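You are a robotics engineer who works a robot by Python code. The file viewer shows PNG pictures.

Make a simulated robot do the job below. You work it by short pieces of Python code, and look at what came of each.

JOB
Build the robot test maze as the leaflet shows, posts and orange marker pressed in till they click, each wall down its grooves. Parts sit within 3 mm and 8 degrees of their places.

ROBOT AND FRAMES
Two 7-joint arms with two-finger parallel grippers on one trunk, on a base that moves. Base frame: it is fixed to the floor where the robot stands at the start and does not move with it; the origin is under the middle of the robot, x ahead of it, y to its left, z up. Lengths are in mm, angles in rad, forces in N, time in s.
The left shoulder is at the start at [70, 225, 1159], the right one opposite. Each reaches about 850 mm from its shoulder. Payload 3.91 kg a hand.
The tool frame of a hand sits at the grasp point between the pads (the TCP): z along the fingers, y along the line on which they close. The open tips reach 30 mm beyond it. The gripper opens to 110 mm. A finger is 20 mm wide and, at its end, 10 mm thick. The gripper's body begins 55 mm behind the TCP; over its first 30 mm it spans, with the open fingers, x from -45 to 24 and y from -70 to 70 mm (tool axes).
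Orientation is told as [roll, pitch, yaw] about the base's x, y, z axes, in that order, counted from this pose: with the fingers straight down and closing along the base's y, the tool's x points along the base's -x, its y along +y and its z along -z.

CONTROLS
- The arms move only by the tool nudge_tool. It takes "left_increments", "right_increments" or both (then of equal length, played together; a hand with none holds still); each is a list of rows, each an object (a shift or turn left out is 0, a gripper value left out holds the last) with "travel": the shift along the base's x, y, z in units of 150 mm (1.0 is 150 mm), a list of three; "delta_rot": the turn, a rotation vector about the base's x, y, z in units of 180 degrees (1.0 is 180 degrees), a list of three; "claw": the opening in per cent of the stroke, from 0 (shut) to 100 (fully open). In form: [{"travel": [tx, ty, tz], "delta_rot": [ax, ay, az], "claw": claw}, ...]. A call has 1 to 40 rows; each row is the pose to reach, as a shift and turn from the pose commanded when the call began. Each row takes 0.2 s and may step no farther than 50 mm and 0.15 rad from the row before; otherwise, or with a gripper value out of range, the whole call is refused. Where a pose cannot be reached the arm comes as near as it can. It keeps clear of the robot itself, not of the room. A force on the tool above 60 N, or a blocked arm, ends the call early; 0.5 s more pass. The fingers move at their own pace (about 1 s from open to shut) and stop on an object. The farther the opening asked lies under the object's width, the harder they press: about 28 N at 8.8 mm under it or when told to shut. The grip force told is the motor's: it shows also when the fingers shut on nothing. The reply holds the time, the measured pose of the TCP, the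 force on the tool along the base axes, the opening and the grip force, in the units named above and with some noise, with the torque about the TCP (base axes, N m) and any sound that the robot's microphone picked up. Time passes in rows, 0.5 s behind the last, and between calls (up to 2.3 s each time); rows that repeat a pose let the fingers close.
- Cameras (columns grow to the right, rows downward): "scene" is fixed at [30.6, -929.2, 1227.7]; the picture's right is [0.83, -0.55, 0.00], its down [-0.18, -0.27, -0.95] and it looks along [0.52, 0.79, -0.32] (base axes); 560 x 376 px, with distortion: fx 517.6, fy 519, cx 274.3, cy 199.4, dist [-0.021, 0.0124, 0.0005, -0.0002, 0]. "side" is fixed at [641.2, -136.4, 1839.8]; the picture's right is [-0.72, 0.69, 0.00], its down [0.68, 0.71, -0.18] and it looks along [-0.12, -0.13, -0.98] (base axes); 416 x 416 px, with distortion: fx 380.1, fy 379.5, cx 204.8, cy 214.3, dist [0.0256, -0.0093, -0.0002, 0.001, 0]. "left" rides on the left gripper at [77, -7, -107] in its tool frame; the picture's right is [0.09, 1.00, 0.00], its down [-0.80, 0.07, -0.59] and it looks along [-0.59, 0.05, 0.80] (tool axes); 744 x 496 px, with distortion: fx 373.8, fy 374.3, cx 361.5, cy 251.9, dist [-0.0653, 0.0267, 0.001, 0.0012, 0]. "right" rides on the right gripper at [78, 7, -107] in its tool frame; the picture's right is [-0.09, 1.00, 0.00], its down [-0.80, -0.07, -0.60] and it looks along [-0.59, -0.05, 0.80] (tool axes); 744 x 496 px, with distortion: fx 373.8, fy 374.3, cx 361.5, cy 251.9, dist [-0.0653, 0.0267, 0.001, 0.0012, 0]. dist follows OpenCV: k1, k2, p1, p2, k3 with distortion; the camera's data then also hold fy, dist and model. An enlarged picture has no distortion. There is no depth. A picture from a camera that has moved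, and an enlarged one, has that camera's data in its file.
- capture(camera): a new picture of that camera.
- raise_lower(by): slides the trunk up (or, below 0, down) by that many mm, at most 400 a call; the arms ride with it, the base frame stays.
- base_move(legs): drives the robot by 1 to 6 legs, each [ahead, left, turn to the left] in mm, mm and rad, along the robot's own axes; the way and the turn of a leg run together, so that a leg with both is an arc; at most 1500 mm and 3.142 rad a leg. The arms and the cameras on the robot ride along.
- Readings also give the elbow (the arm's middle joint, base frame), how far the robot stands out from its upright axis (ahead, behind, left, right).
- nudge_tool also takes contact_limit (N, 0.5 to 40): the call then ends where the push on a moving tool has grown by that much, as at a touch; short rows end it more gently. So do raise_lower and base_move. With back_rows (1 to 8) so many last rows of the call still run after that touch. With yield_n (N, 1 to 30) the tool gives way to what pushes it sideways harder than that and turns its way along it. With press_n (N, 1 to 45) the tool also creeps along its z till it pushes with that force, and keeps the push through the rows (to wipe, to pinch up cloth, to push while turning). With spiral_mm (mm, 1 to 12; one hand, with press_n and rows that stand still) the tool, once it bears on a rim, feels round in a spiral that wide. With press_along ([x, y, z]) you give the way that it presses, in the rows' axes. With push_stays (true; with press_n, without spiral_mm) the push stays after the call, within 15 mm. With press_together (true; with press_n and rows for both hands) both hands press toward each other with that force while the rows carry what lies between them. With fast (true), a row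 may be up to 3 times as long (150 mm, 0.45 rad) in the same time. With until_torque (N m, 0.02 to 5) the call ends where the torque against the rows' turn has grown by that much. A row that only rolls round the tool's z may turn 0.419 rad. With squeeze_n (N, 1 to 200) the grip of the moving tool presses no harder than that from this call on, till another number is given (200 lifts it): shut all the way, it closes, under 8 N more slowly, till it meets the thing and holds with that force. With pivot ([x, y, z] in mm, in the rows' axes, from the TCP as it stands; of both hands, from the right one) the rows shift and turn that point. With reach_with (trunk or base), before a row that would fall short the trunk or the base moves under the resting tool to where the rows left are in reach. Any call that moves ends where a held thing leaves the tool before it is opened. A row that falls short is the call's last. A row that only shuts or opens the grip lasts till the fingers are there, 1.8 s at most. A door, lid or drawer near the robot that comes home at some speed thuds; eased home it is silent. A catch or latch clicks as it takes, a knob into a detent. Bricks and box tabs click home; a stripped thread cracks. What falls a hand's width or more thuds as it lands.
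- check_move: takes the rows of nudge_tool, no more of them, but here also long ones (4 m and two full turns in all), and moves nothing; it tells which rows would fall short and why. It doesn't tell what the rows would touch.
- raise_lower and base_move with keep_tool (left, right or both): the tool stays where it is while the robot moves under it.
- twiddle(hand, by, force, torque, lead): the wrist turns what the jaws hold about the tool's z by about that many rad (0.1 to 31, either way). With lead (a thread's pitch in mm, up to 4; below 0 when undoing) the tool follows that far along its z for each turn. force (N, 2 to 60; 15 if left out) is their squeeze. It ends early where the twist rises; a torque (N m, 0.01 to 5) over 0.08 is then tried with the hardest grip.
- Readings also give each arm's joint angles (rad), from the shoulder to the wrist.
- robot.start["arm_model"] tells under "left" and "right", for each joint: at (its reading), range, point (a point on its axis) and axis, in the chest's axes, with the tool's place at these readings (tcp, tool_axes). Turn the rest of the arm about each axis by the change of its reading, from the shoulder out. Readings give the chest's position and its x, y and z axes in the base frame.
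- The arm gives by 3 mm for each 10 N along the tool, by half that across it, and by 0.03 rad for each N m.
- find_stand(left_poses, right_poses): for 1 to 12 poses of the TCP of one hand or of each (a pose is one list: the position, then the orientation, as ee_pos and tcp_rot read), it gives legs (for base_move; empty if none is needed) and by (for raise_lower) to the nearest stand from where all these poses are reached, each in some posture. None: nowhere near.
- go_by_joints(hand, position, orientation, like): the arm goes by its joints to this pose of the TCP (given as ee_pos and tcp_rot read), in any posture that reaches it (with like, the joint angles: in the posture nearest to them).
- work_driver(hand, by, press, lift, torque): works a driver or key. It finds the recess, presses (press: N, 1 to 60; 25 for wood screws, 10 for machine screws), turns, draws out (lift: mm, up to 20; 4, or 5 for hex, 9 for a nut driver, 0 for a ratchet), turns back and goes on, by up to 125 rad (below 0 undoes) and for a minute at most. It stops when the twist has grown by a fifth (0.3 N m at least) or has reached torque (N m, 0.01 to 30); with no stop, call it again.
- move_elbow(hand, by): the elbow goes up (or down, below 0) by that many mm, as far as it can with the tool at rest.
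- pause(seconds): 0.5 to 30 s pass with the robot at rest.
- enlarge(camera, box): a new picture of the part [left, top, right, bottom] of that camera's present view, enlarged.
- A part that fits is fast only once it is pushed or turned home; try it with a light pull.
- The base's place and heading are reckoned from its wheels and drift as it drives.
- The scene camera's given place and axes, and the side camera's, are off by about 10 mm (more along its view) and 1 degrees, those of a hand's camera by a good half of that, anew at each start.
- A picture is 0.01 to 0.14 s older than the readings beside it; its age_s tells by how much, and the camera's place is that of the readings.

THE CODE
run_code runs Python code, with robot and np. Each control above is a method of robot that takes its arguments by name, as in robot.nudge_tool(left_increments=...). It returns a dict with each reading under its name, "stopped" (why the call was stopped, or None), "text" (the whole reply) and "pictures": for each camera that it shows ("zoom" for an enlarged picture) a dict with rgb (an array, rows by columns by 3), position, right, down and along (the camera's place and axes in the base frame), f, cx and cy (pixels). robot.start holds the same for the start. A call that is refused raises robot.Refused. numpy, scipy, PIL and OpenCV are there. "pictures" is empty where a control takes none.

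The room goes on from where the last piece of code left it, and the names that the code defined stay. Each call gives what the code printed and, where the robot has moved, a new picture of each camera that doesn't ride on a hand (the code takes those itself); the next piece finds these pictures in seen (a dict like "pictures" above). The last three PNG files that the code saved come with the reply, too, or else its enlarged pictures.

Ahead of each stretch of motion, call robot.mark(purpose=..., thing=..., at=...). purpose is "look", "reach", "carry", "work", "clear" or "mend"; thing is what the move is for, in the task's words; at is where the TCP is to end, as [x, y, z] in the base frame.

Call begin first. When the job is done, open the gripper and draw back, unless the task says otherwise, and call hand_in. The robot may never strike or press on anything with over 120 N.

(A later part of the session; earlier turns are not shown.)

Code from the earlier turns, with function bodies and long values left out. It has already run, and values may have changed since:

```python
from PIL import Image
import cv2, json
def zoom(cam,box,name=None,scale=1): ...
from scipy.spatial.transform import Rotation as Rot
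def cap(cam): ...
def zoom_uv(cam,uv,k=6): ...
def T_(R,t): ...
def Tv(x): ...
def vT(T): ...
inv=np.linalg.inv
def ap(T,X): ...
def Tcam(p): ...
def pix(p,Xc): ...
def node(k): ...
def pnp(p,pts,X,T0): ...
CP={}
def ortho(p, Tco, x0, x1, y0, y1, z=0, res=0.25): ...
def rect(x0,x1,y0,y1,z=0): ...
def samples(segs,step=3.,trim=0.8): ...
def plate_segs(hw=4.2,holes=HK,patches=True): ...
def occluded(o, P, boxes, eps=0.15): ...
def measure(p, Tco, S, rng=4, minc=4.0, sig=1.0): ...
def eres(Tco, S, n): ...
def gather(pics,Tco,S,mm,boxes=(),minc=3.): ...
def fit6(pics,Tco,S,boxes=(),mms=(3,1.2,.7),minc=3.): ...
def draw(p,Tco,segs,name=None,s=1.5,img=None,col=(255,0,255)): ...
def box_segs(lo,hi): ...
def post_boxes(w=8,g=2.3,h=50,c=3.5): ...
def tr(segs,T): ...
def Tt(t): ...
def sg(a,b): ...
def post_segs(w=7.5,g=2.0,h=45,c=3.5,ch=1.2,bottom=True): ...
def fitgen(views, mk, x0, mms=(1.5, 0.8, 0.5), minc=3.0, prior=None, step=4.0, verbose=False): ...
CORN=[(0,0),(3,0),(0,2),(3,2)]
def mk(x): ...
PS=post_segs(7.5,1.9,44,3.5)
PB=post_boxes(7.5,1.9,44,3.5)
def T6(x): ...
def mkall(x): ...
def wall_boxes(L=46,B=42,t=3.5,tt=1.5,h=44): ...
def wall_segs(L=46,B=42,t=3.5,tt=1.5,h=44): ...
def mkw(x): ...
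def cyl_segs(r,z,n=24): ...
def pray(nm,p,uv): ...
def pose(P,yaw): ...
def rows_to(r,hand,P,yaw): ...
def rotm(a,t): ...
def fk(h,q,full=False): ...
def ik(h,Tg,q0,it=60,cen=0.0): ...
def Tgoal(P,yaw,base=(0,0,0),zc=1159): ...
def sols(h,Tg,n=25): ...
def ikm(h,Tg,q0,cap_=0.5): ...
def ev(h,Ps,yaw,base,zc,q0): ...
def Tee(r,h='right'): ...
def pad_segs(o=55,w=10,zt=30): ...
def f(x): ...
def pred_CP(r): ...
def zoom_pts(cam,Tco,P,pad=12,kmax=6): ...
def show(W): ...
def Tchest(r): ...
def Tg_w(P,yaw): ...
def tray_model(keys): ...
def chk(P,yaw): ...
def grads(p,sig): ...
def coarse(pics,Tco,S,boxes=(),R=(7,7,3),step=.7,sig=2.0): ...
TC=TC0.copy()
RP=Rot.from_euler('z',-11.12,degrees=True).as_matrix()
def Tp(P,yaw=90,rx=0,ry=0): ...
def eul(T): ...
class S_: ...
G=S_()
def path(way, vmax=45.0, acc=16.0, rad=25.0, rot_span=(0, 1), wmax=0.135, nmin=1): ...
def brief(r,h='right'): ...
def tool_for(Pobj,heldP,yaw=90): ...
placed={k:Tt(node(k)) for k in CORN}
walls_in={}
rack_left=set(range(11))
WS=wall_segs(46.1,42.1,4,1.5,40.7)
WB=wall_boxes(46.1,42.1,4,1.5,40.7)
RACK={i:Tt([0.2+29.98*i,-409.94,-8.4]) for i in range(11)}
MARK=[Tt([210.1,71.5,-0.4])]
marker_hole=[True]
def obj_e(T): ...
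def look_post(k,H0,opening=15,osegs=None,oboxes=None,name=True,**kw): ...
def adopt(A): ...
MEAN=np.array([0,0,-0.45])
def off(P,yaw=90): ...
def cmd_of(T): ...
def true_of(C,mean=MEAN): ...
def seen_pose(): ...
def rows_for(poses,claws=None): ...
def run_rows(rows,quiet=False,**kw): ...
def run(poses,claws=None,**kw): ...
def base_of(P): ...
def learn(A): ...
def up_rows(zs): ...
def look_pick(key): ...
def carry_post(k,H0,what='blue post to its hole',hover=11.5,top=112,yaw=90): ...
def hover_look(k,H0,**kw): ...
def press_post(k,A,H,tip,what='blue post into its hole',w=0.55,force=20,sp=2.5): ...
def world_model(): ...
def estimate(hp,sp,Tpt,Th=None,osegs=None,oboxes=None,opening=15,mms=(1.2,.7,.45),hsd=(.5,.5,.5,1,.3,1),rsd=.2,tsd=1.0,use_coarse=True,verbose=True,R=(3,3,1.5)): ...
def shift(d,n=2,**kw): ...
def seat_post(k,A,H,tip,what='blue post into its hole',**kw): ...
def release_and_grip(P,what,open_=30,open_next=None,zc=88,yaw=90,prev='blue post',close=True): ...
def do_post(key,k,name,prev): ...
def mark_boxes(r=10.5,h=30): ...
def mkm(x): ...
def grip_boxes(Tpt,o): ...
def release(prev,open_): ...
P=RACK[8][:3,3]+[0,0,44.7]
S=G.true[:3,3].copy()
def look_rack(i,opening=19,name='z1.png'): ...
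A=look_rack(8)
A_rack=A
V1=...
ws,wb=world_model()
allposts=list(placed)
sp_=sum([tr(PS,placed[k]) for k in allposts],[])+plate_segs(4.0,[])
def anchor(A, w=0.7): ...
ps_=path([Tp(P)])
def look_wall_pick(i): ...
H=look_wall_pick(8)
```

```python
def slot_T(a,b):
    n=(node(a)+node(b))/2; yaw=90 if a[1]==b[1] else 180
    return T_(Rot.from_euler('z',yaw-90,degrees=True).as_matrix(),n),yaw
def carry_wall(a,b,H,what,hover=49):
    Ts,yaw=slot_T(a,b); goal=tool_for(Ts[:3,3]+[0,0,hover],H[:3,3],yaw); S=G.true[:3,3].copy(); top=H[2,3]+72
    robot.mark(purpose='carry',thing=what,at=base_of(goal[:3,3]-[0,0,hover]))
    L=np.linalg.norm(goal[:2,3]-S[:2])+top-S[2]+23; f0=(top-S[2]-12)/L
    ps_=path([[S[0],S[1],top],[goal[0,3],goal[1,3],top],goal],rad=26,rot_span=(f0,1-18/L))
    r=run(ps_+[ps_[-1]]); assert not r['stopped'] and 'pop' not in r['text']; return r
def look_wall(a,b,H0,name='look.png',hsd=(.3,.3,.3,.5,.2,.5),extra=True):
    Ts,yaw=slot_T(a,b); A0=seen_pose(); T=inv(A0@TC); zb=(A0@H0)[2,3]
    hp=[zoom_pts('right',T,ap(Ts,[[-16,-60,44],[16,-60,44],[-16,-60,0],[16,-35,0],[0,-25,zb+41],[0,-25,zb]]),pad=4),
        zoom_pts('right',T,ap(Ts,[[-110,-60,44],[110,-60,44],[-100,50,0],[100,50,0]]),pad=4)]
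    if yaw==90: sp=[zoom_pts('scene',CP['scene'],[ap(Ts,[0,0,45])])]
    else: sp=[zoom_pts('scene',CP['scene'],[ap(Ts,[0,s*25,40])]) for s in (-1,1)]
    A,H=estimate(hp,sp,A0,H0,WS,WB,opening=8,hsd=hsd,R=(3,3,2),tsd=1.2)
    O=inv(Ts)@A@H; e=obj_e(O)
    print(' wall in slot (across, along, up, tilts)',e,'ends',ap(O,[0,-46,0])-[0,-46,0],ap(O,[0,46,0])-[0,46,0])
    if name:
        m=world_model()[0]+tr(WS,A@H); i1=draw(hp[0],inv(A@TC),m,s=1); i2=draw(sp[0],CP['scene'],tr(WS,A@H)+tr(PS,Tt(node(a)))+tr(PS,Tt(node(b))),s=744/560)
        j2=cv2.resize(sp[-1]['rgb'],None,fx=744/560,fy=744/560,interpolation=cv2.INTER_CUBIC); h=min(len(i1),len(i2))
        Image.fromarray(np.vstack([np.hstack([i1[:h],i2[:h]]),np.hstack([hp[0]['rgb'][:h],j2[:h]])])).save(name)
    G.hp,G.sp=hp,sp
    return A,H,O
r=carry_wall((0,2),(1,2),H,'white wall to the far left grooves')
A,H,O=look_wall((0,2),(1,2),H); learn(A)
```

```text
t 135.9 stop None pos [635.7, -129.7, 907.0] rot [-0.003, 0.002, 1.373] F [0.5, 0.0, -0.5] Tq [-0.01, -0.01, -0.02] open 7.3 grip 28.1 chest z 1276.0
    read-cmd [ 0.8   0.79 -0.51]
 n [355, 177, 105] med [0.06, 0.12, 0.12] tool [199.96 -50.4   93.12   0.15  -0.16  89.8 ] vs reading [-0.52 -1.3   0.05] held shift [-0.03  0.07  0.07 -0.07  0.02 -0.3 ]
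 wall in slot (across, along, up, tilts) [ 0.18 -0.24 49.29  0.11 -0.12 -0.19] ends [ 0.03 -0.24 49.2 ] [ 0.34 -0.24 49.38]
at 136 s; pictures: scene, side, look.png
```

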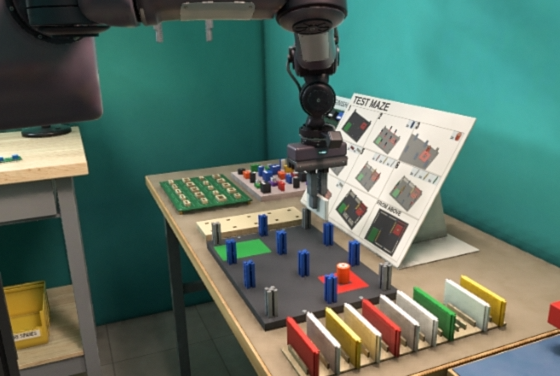

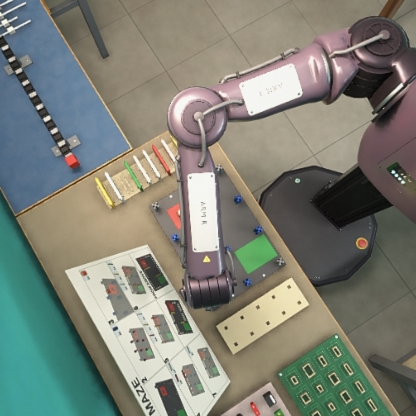

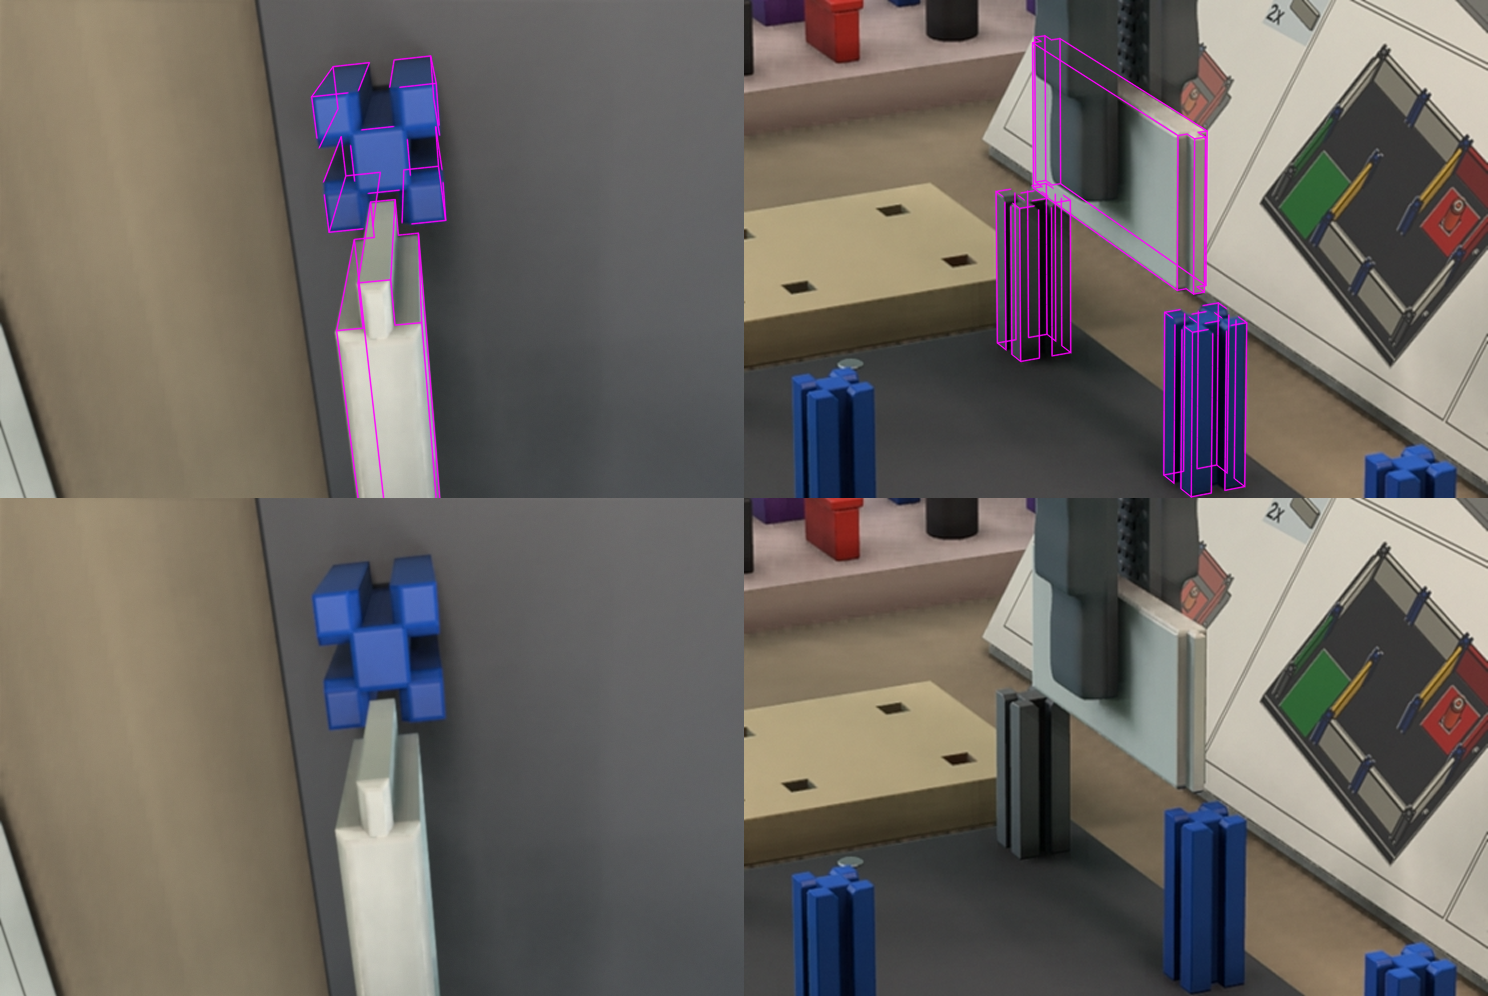

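```python
def lower_wall(a,b,O,what,limit=5,w=.8,rot=True):
    Ts,yaw=slot_T(a,b); e=obj_e(O); c=Ts[:3,:3]@np.array([-e[0]*w,-e[1]*w,0]); z=e[2]
    rv=RP@Ts[:3,:3]@np.radians([-e[3]*.6,-e[4]*.6,-e[5]*.8]) if rot else np.zeros(3)
    c=c-RP.T@np.cross(rv,[0,0,-44.])
    robot.mark(purpose='work',thing=what,at=base_of(G.true[:3,3]+c-[0,0,z]))
    gap=max(z-44,0); zs=[max(gap-3,0)*.6,max(gap-1.5,0),gap+.8,gap+3.5]+list(np.arange(gap+8,z-2,5.))+[z-1,z+1.5,z+3.5]
    rows=[{'travel':[float(v) for v in RP@(c-[0,0,d])/150],'delta_rot':[float(v) for v in rv/np.pi]} for d in zs]
    r=run_rows(rows,contact_limit=limit); print(' went',np.array(r['right_ee_pos'])-G.prev['right_ee_pos']); return r
r=lower_wall((0,2),(1,2),O,'white wall down its grooves')
A,H,O=look_wall((0,2),(1,2),H)
```

```text
t 139.2 stop stopped in row 14 (right hand): the force on the tool changed by as much as was asked; the commanded pose now lies on the row's line, as far along as the tool got pos [636.4, -130.0, 858.4] rot [0.002, 0.005, 1.382] F [-1.8, 0.5, -0.1] Tq [0.01, 0.06, -0.02] open 7.3 grip 28.1 chest z 1275.9
    heard: pop | stopped in row 14 (right hand): the force on the tool changed by as much as was asked; the commanded pose now lies on the row's line, as far along as the tool got
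    read-cmd [0. 0. 0.]
 went [  0.7  -0.3 -48.6]
 n [205, 50, 52] med [0.12, 0.1, 0.03] tool [200.38 -50.64  44.41   0.08  -0.01  90.22] vs reading [-0.74 -0.99 -0.27] held shift [ 0.03  0.01 -0.06 -0.06  0.   -0.14]
 wall in slot (across, along, up, tilts) [ 0.51 -0.48  0.72  0.03  0.    0.29] ends [ 0.74 -0.48  0.7 ] [ 0.27 -0.48  0.75]
at 139 s; pictures: scene, side, look.png
```

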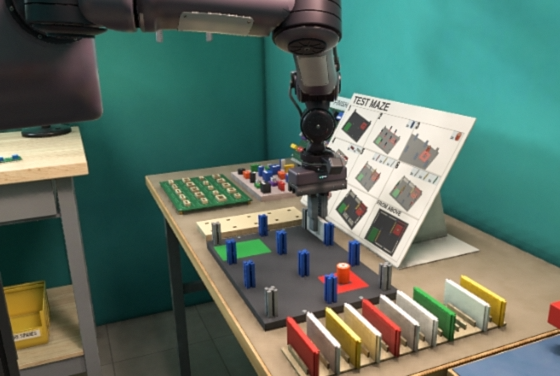

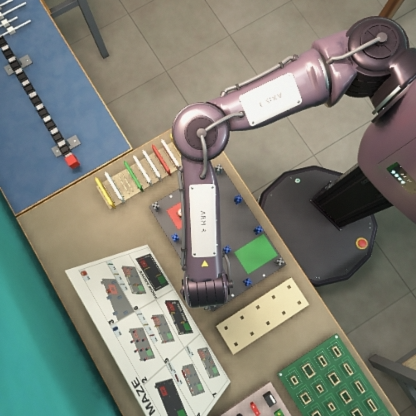

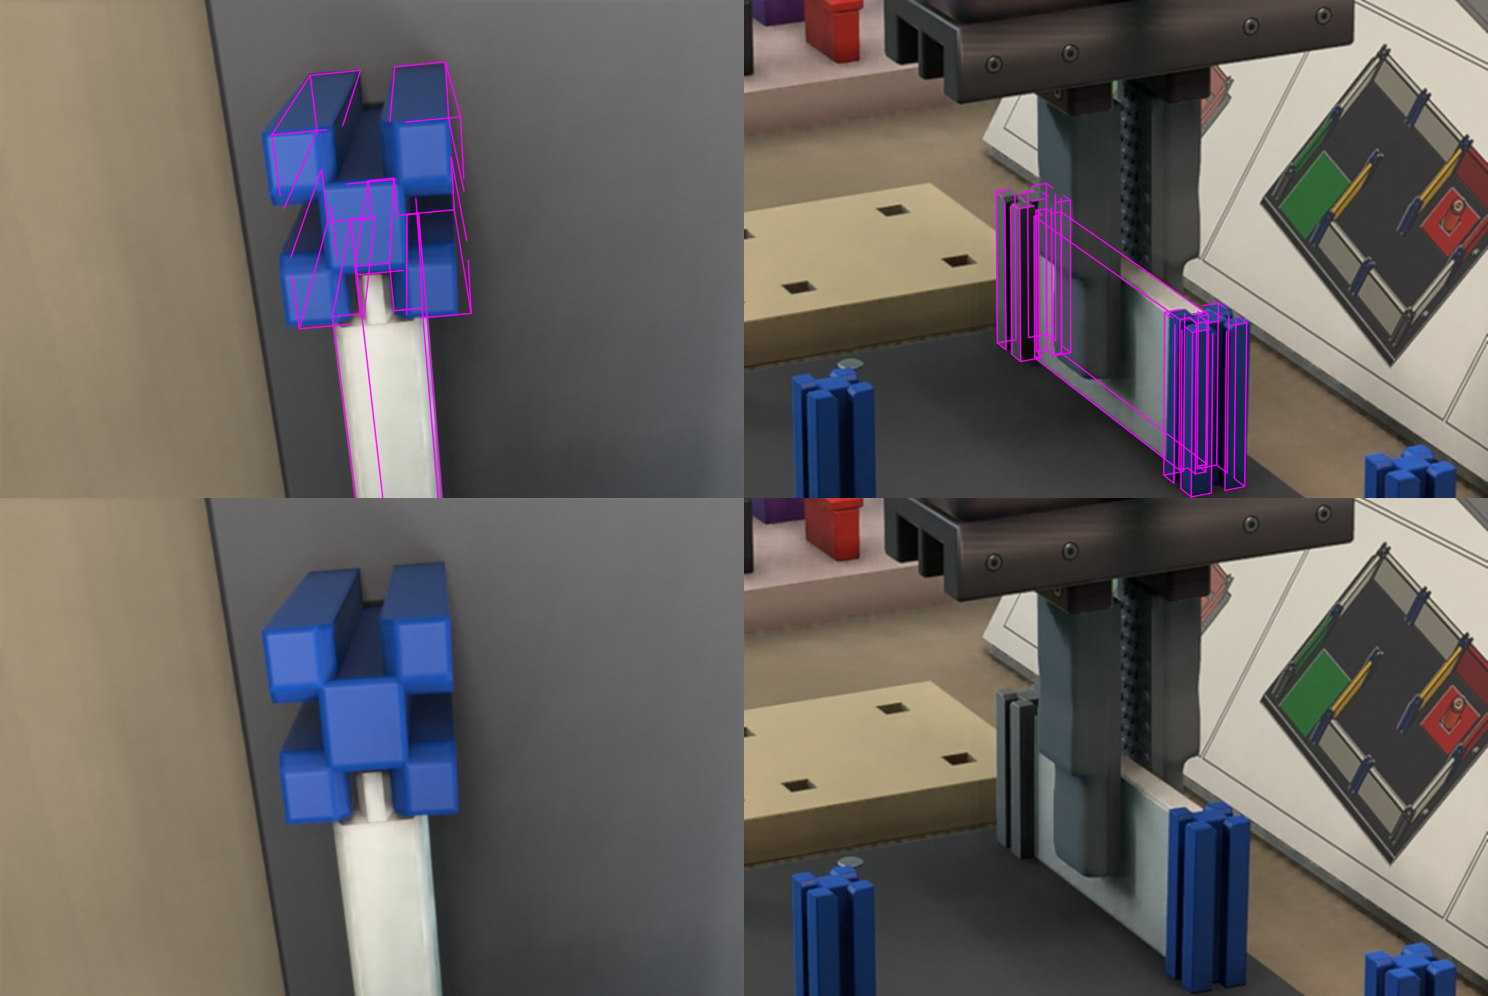

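```python
r=release('white wall',19); brief(r); walls_in[((0,2),(1,2))]=slot_T((0,2),(1,2))[0]
def over_post(k,yaw=90,z=79):
    S=G.true[:3,3].copy(); n=node(k)
    robot.mark(purpose='mend',thing='blue post that came unclicked',at=base_of(n+[0,0,74]))
    ps_=path([[S[0],S[1],92],[n[0],n[1],92],Tp(n+[0,0,z],yaw)],rad=14,rot_span=(.4,.9))
    cl=[19 if p_[2,3]<80 and i<len(ps_)/2 else 2 for i,p_ in enumerate(ps_)]
    return run(ps_+[ps_[-1]],claws=cl+[2])
r=over_post((1,2))
def post_state(k,A=None,name='z1.png'):
    n=node(k); A0=seen_pose() if A is None else A
    sp=[zoom_pts('scene',CP['scene'],[n+[0,0,30]])]
    ws,wb=world_model(); oth=[b for b in wb if np.linalg.norm(b[0][:3,3]-n)>1 or b[2][0]>100]+grip_boxes(A0,G.cur['right_opening'])
    def mkp(x):
        T=Tt(n)@T6(x); return tr(PS,T),oth+[(T,lo,hi) for lo,hi in PB]
    r=fitgen([(sp,CP['scene'])],mkp,np.zeros(6),mms=(1.2,.8,.5),prior=[.3,.1,1,1,1,1],step=6); print(k,r[0],r[1],round(r[2],2))
    if name: draw(sp[0],CP['scene'],tr(PS,Tt(n))+tr(pad_segs(G.cur['right_opening']/2+.6,9.6),A0),name,s=2.5)
    return r[0]
post_state((1,2)); print(eul(seen_pose()))
```

```text
t 140.2 stop None pos [636.3, -129.7, 858.8] rot [0.001, 0.004, 1.38] F [-1.0, -0.5, -0.5] Tq [0.01, 0.01, 0.0] open 19.2 grip 0.0 chest z 1276.0
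t 142.1 stop None pos [626.3, -179.9, 892.5] rot [-0.005, 0.01, 1.373] F [0.0, 0.0, -0.1] Tq [-0.01, -0.03, 0.0] open 0.0 grip 20.9 chest z 1276.0
    read-cmd [ 0.77 -1.01 -0.86]
(1, 2) [ 0.19 -0.01 -0.56 -0.94  0.48 -2.1 ] 55 0.05
[ 200.95 -100.84   78.59   -0.29   -0.11   89.77]
at 142 s; pictures: scene, side, z1.png
```

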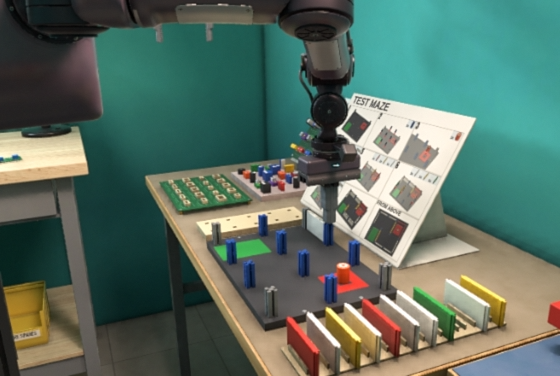

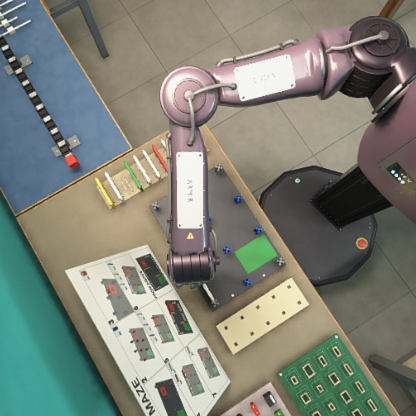

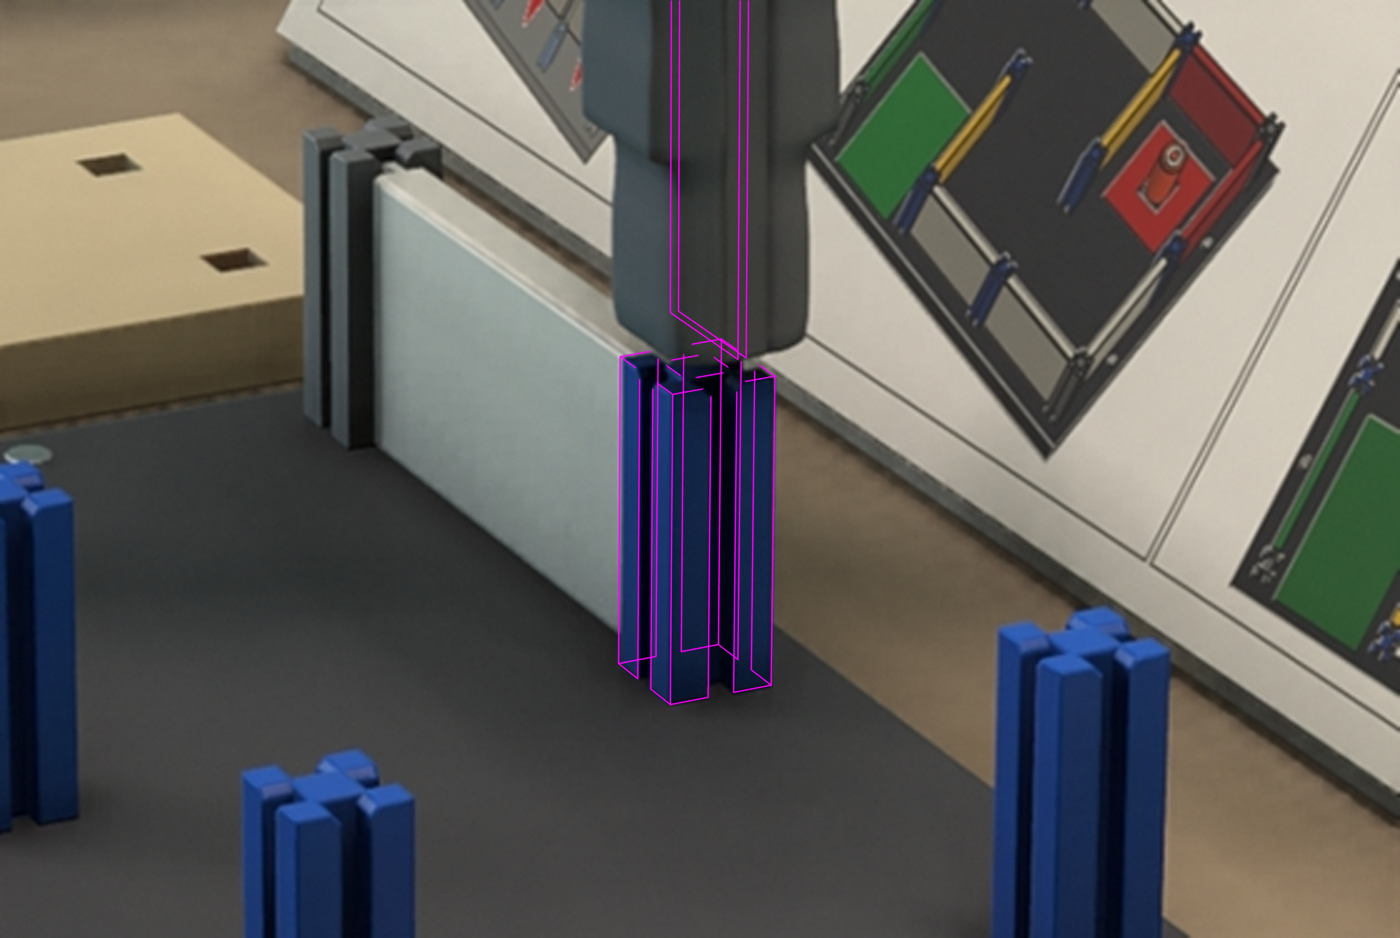

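```python
r=run_rows([{'travel':[0,0,0]}]*2,press_n=18,spiral_mm=1)
post_state((1,2)); print(eul(seen_pose()))
```

```text
t 159.3 stop None pos [624.8, -178.8, 888.9] rot [-0.009, 0.004, 1.376] F [-0.1, -2.2, 8.8] Tq [-0.01, 0.07, -0.04] open 0.0 grip 21.0 chest z 1276.8
    the right tool went since the first touch: [-0.2, 0.2, 0.0] | heard: snap
    read-cmd [0. 0. 0.]
(1, 2) [ 0.02 -0.   -0.12  0.27 -0.26 -2.15] 51 0.04
[ 199.28 -100.05   75.01    0.06   -0.34   89.94]
at 159 s; pictures: scene, side, z1.png
```

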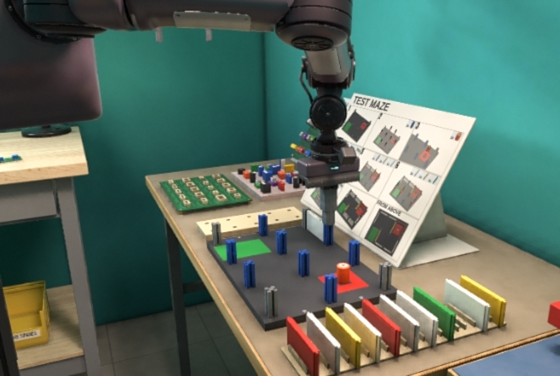

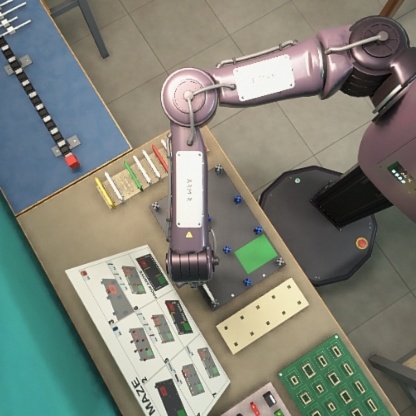

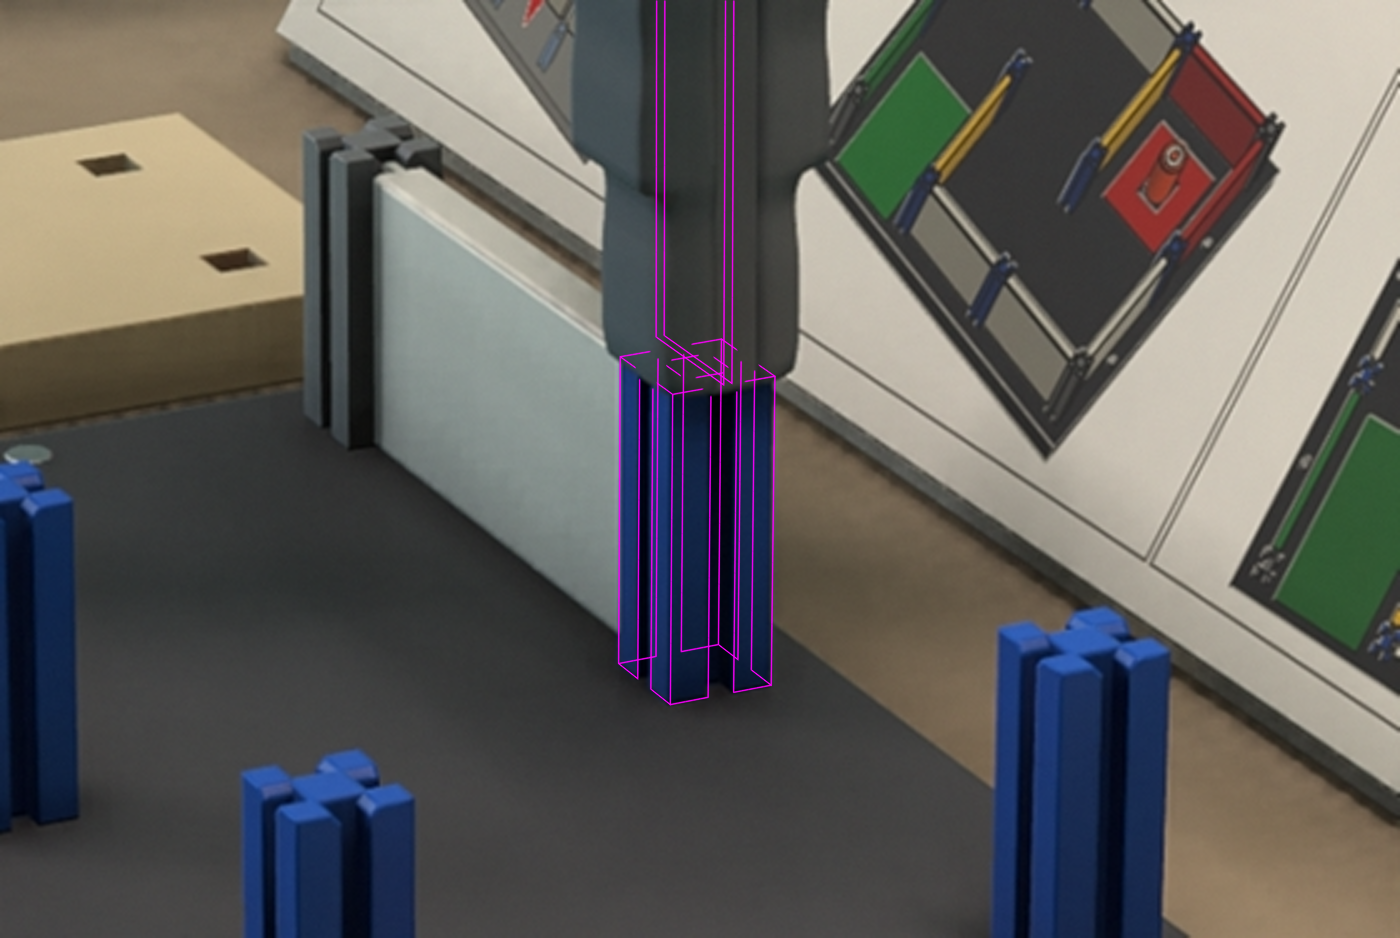

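```python
def reach_wall(i,what,open0=19,stop=False,top=104):
    P=RACK[i][:3,3]+[0,0,44.7]; S=G.true[:3,3].copy()
    robot.mark(purpose='reach',thing=what,at=base_of(P))
    L=np.linalg.norm(P[:2]-S[:2])+top-S[2]+top-P[2]; f0=max(84-S[2],0)/L
    ps_=path([[S[0],S[1],top],[P[0],P[1],top],Tp(P)],rad=26,rot_span=(f0,1-(top-P[2]-5)/L))
    cl=[open0 if j<1 else 19 for j in range(len(ps_))]
    r=run(ps_+[ps_[-1]]*2,claws=cl+[19,0]); assert not r['stopped'] and 'pop' not in r['text'] and 6<r['right_opening']<9
    return look_wall_pick(i)
G.cmd[2,3]-=1.5; G.true=true_of(G.cmd)
H=reach_wall(6,'second white wall',open0=None)
r=carry_wall((1,2),(2,2),H,'white wall to the far middle grooves',hover=48.5)
A,H,O=look_wall((1,2),(2,2),H); learn(A)
```

```text
t 163.9 stop None pos [546.1, -480.4, 848.0] rot [0.0, 0.008, 1.377] F [-0.4, 0.2, 0.0] Tq [0.0, 0.01, 0.0] open 7.1 grip 28.3 chest z 1277.4
    read-cmd [ 0.54 -1.74 -1.74]
 n [227] med [0.07] tool [ 179.99 -410.48   34.98   -0.1     0.08   90.01] vs reading [-0.95  1.05 -0.04] 
 n [160, 92, 79] med [0.05, 0.12, 0.05] tool [ 179.95 -410.5    35.06   -0.04   -0.06   89.99] vs reading [-0.04 -0.02  0.08] held shift [ 0.14 -0.   -0.09 -0.33 -0.04 -1.03]
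 wall in tool [-0.94 -0.15 42.35] wall - rack [ 0.06  0.35  1.11  0.06 -0.28  0.07]
t 167.4 stop None pos [616.2, -228.5, 903.6] rot [-0.003, 0.004, 1.377] F [0.1, -1.1, -0.5] Tq [-0.03, 0.0, 0.02] open 7.1 grip 28.5 chest z 1278.0
    read-cmd [ 0.81  0.02 -1.74]
 n [324, 168, 119] med [0.07, 0.12, 0.09] tool [ 199.85 -150.74   90.08    0.09   -0.14   89.99] vs reading [-0.8   0.02  0.51] held shift [-0.22  0.    0.06 -0.1  -0.11 -0.57]
 wall in slot (across, along, up, tilts) [ 0.04  0.37 48.29  0.19 -0.14 -0.  ] ends [ 0.04  0.37 48.14] [ 0.04  0.37 48.44]
at 167 s; pictures: scene, side, pick.png, look.png
```

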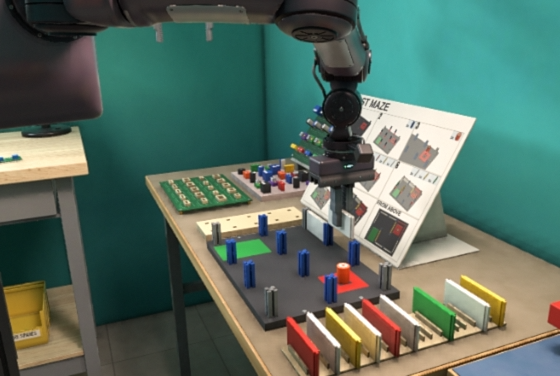

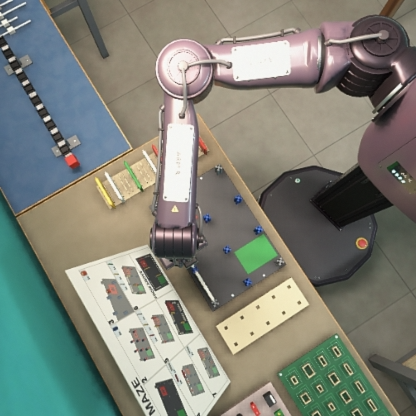

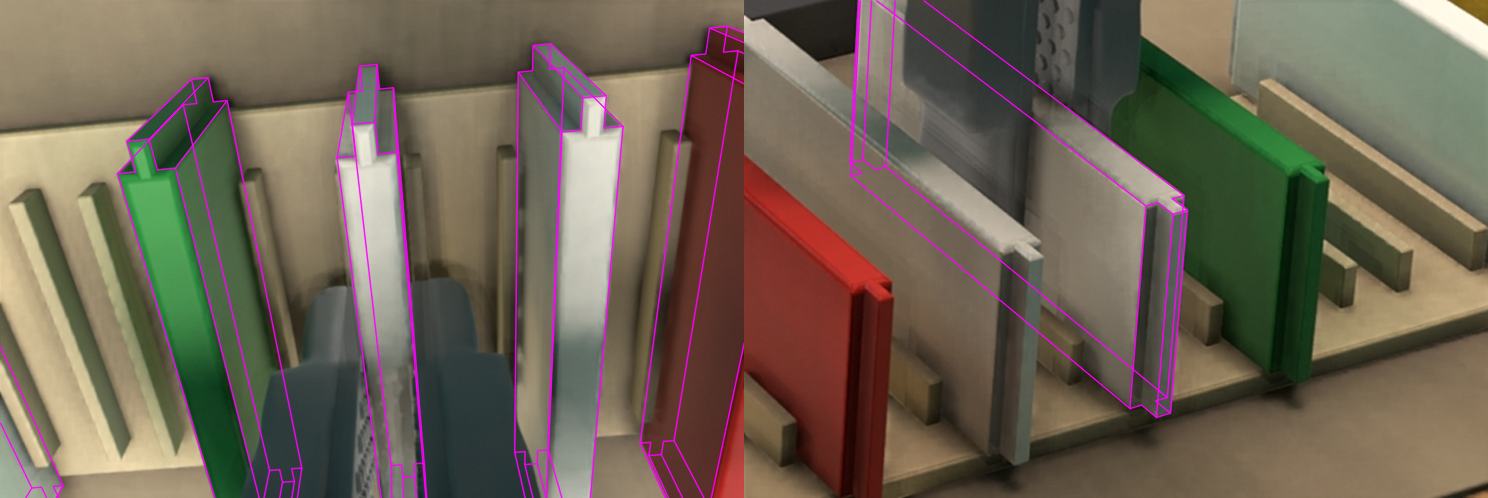

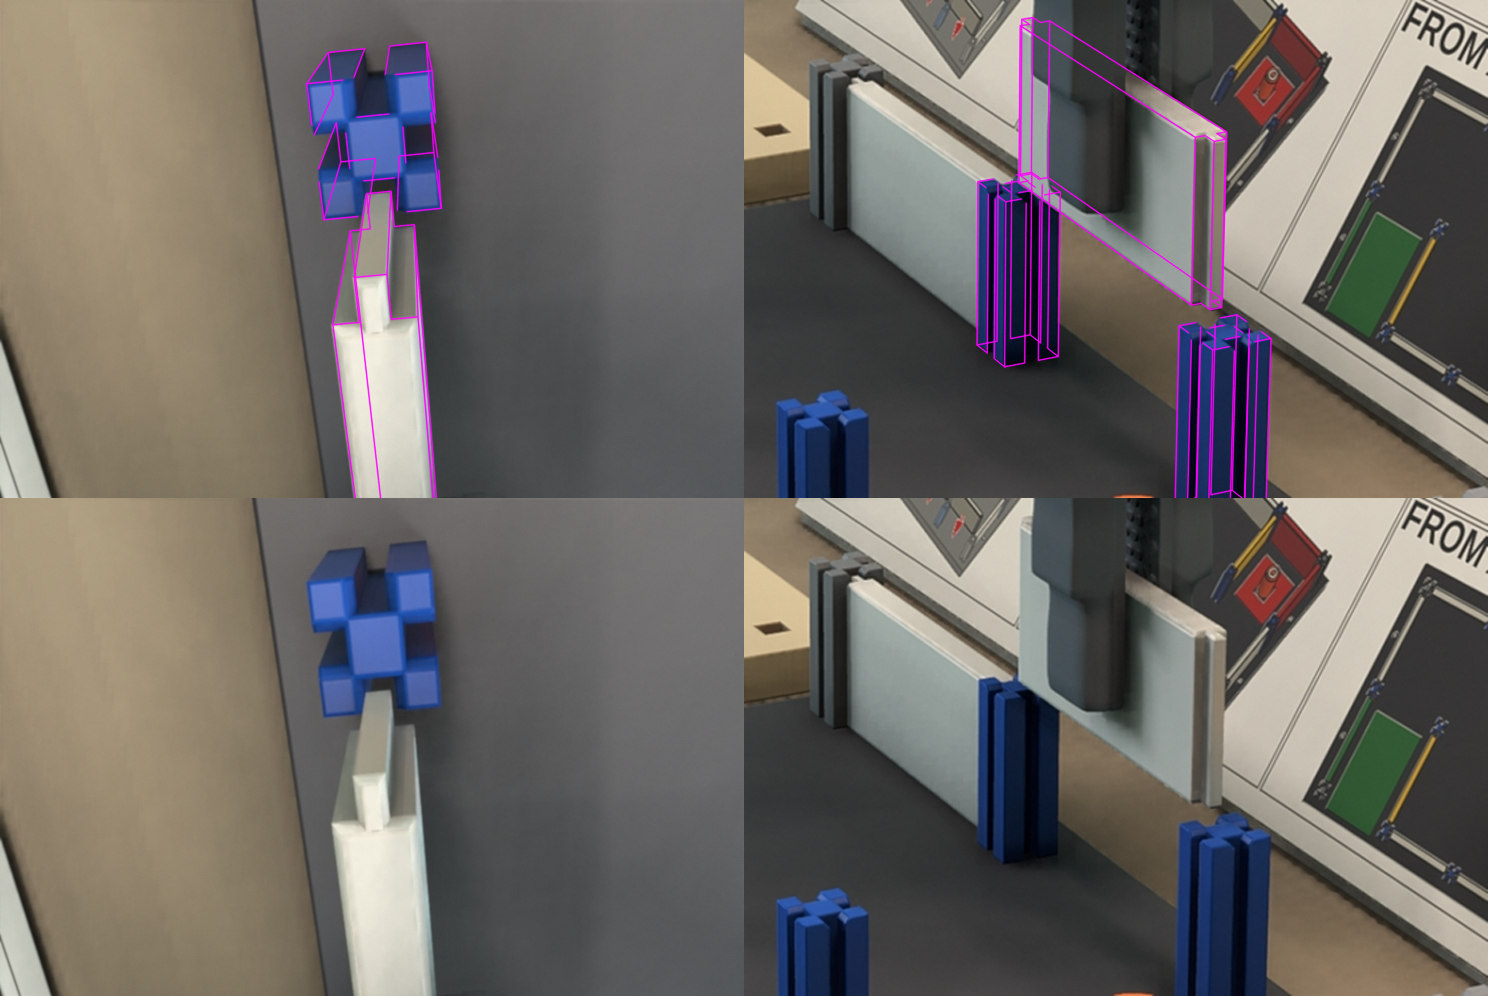

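```python
def enter_wall(a,b,O,what,limit=3,w=.8,depth=5):
    Ts,yaw=slot_T(a,b); e=obj_e(O); c=Ts[:3,:3]@np.array([-e[0]*w,-e[1]*w,0]); z=e[2]
    er=np.where(np.abs(e[3:])>.3,e[3:],0)
    rv=RP@Ts[:3,:3]@np.radians(-er*.6); c=c-RP.T@np.cross(rv,[0,0,-44.])
    robot.mark(purpose='work',thing=what,at=base_of(G.true[:3,3]+c-[0,0,z]))
    gap=z-44; zs=[d for d in (gap-2.2,gap-.7) if d>0]+list(np.arange(gap+.8,gap+depth+.1,1.4))
    rows=[{'travel':[float(v) for v in RP@(c-[0,0,d])/150],'delta_rot':[float(v) for v in rv/np.pi]} for d in zs]
    r=run_rows(rows,contact_limit=limit); print(' asked',c,'went',RP.T@(np.array(r['right_ee_pos'])-G.prev['right_ee_pos'])); return r
r=enter_wall((1,2),(2,2),O,'white wall down its grooves')
A,H,O=look_wall((1,2),(2,2),H)
```

```text
t 169.1 stop None pos [615.1, -230.4, 892.8] rot [-0.003, 0.004, 1.377] F [0.1, -0.6, -0.5] Tq [0.0, -0.02, 0.02] open 7.1 grip 28.4 chest z 1278.0
    heard: pop
    read-cmd [-0.2  -1.6  -3.25]
 asked [-0.03 -0.3   0.  ] went [ -0.71  -2.08 -10.8 ]
 n [311, 152, 106] med [0.11, 0.1, 0.09] tool [ 199.94 -151.94   79.93    0.1    -0.11   90.01] vs reading [0.18 0.86 1.02] held shift [-0.08  0.1   0.01  0.13 -0.06 -0.23]
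 wall in slot (across, along, up, tilts) [ 0.11 -1.02 38.38  0.09 -0.03  0.01] ends [ 0.12 -1.02 38.3 ] [ 0.1  -1.02 38.46]
at 169 s; pictures: scene, side, look.png
```

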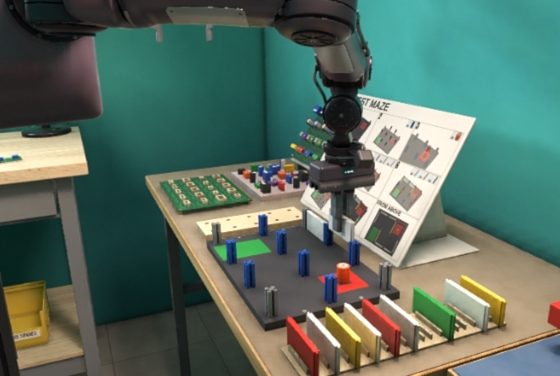

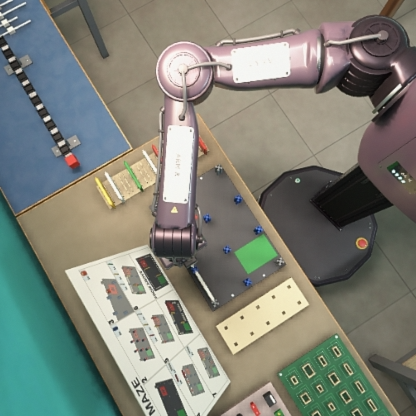

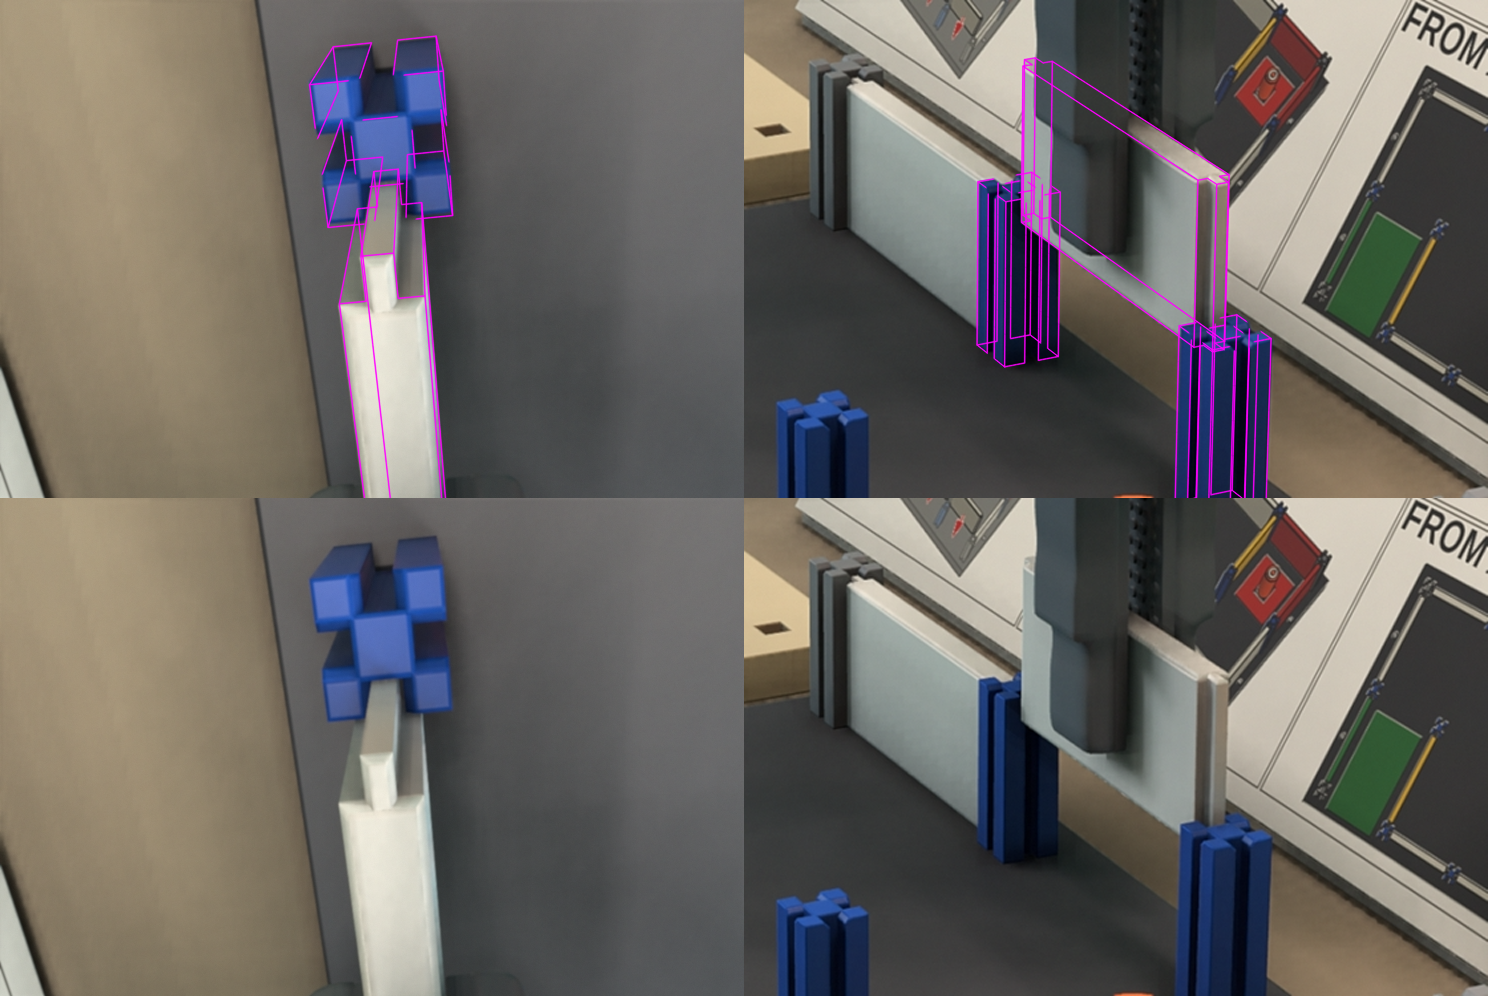

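```python
def slide_wall(a,b,O,sq=1.5,w=.8,end=0.3):
    Ts,yaw=slot_T(a,b); e=obj_e(O); c=Ts[:3,:3]@np.array([-e[0]*w,-e[1]*w,0]); z=e[2]-end
    zs=[0,.5,2.5,7]+list(np.linspace(7,z-3,5)[1:])+[z]
    rows=[{'travel':[float(v) for v in RP@(c*min(1,(i+1)/3)-[0,0,d])/150]} for i,d in enumerate(zs)]
    r=run_rows(rows,squeeze_n=sq); print(' asked',c,z,'went',RP.T@(np.array(r['right_ee_pos'])-G.prev['right_ee_pos'])); return r
r=slide_wall((1,2),(2,2),O,end=1.0)
A,H,O=look_wall((1,2),(2,2),H,hsd=(1,1,.5,1.5,.4,1.5))
```

```text
t 171.2 stop None pos [615.7, -229.2, 856.9] rot [-0.002, 0.004, 1.377] F [0.8, -0.5, -0.6] Tq [-0.03, 0.04, -0.01] open 7.7 grip 3.5 chest z 1278.0
    heard: pop
    read-cmd [ 0.33 -1.22 -1.77]
 asked [-0.09  0.82  0.  ] 37.379868340342604 went [  0.36   1.29 -35.9 ]
 n [244, 57, 53] med [0.06, 0.1, 0.05] tool [ 199.72 -150.72   42.83    0.06    0.1    89.99] vs reading [-0.47  0.62 -0.25] held shift [ 0.12 -0.28 -0.22 -0.24  0.09  0.09]
 wall in slot (across, along, up, tilts) [-0.26  0.61  1.19  0.33  0.06  0.21] ends [-0.1   0.61  0.92] [-0.43  0.6   1.45]
at 171 s; pictures: scene, side, look.png
```

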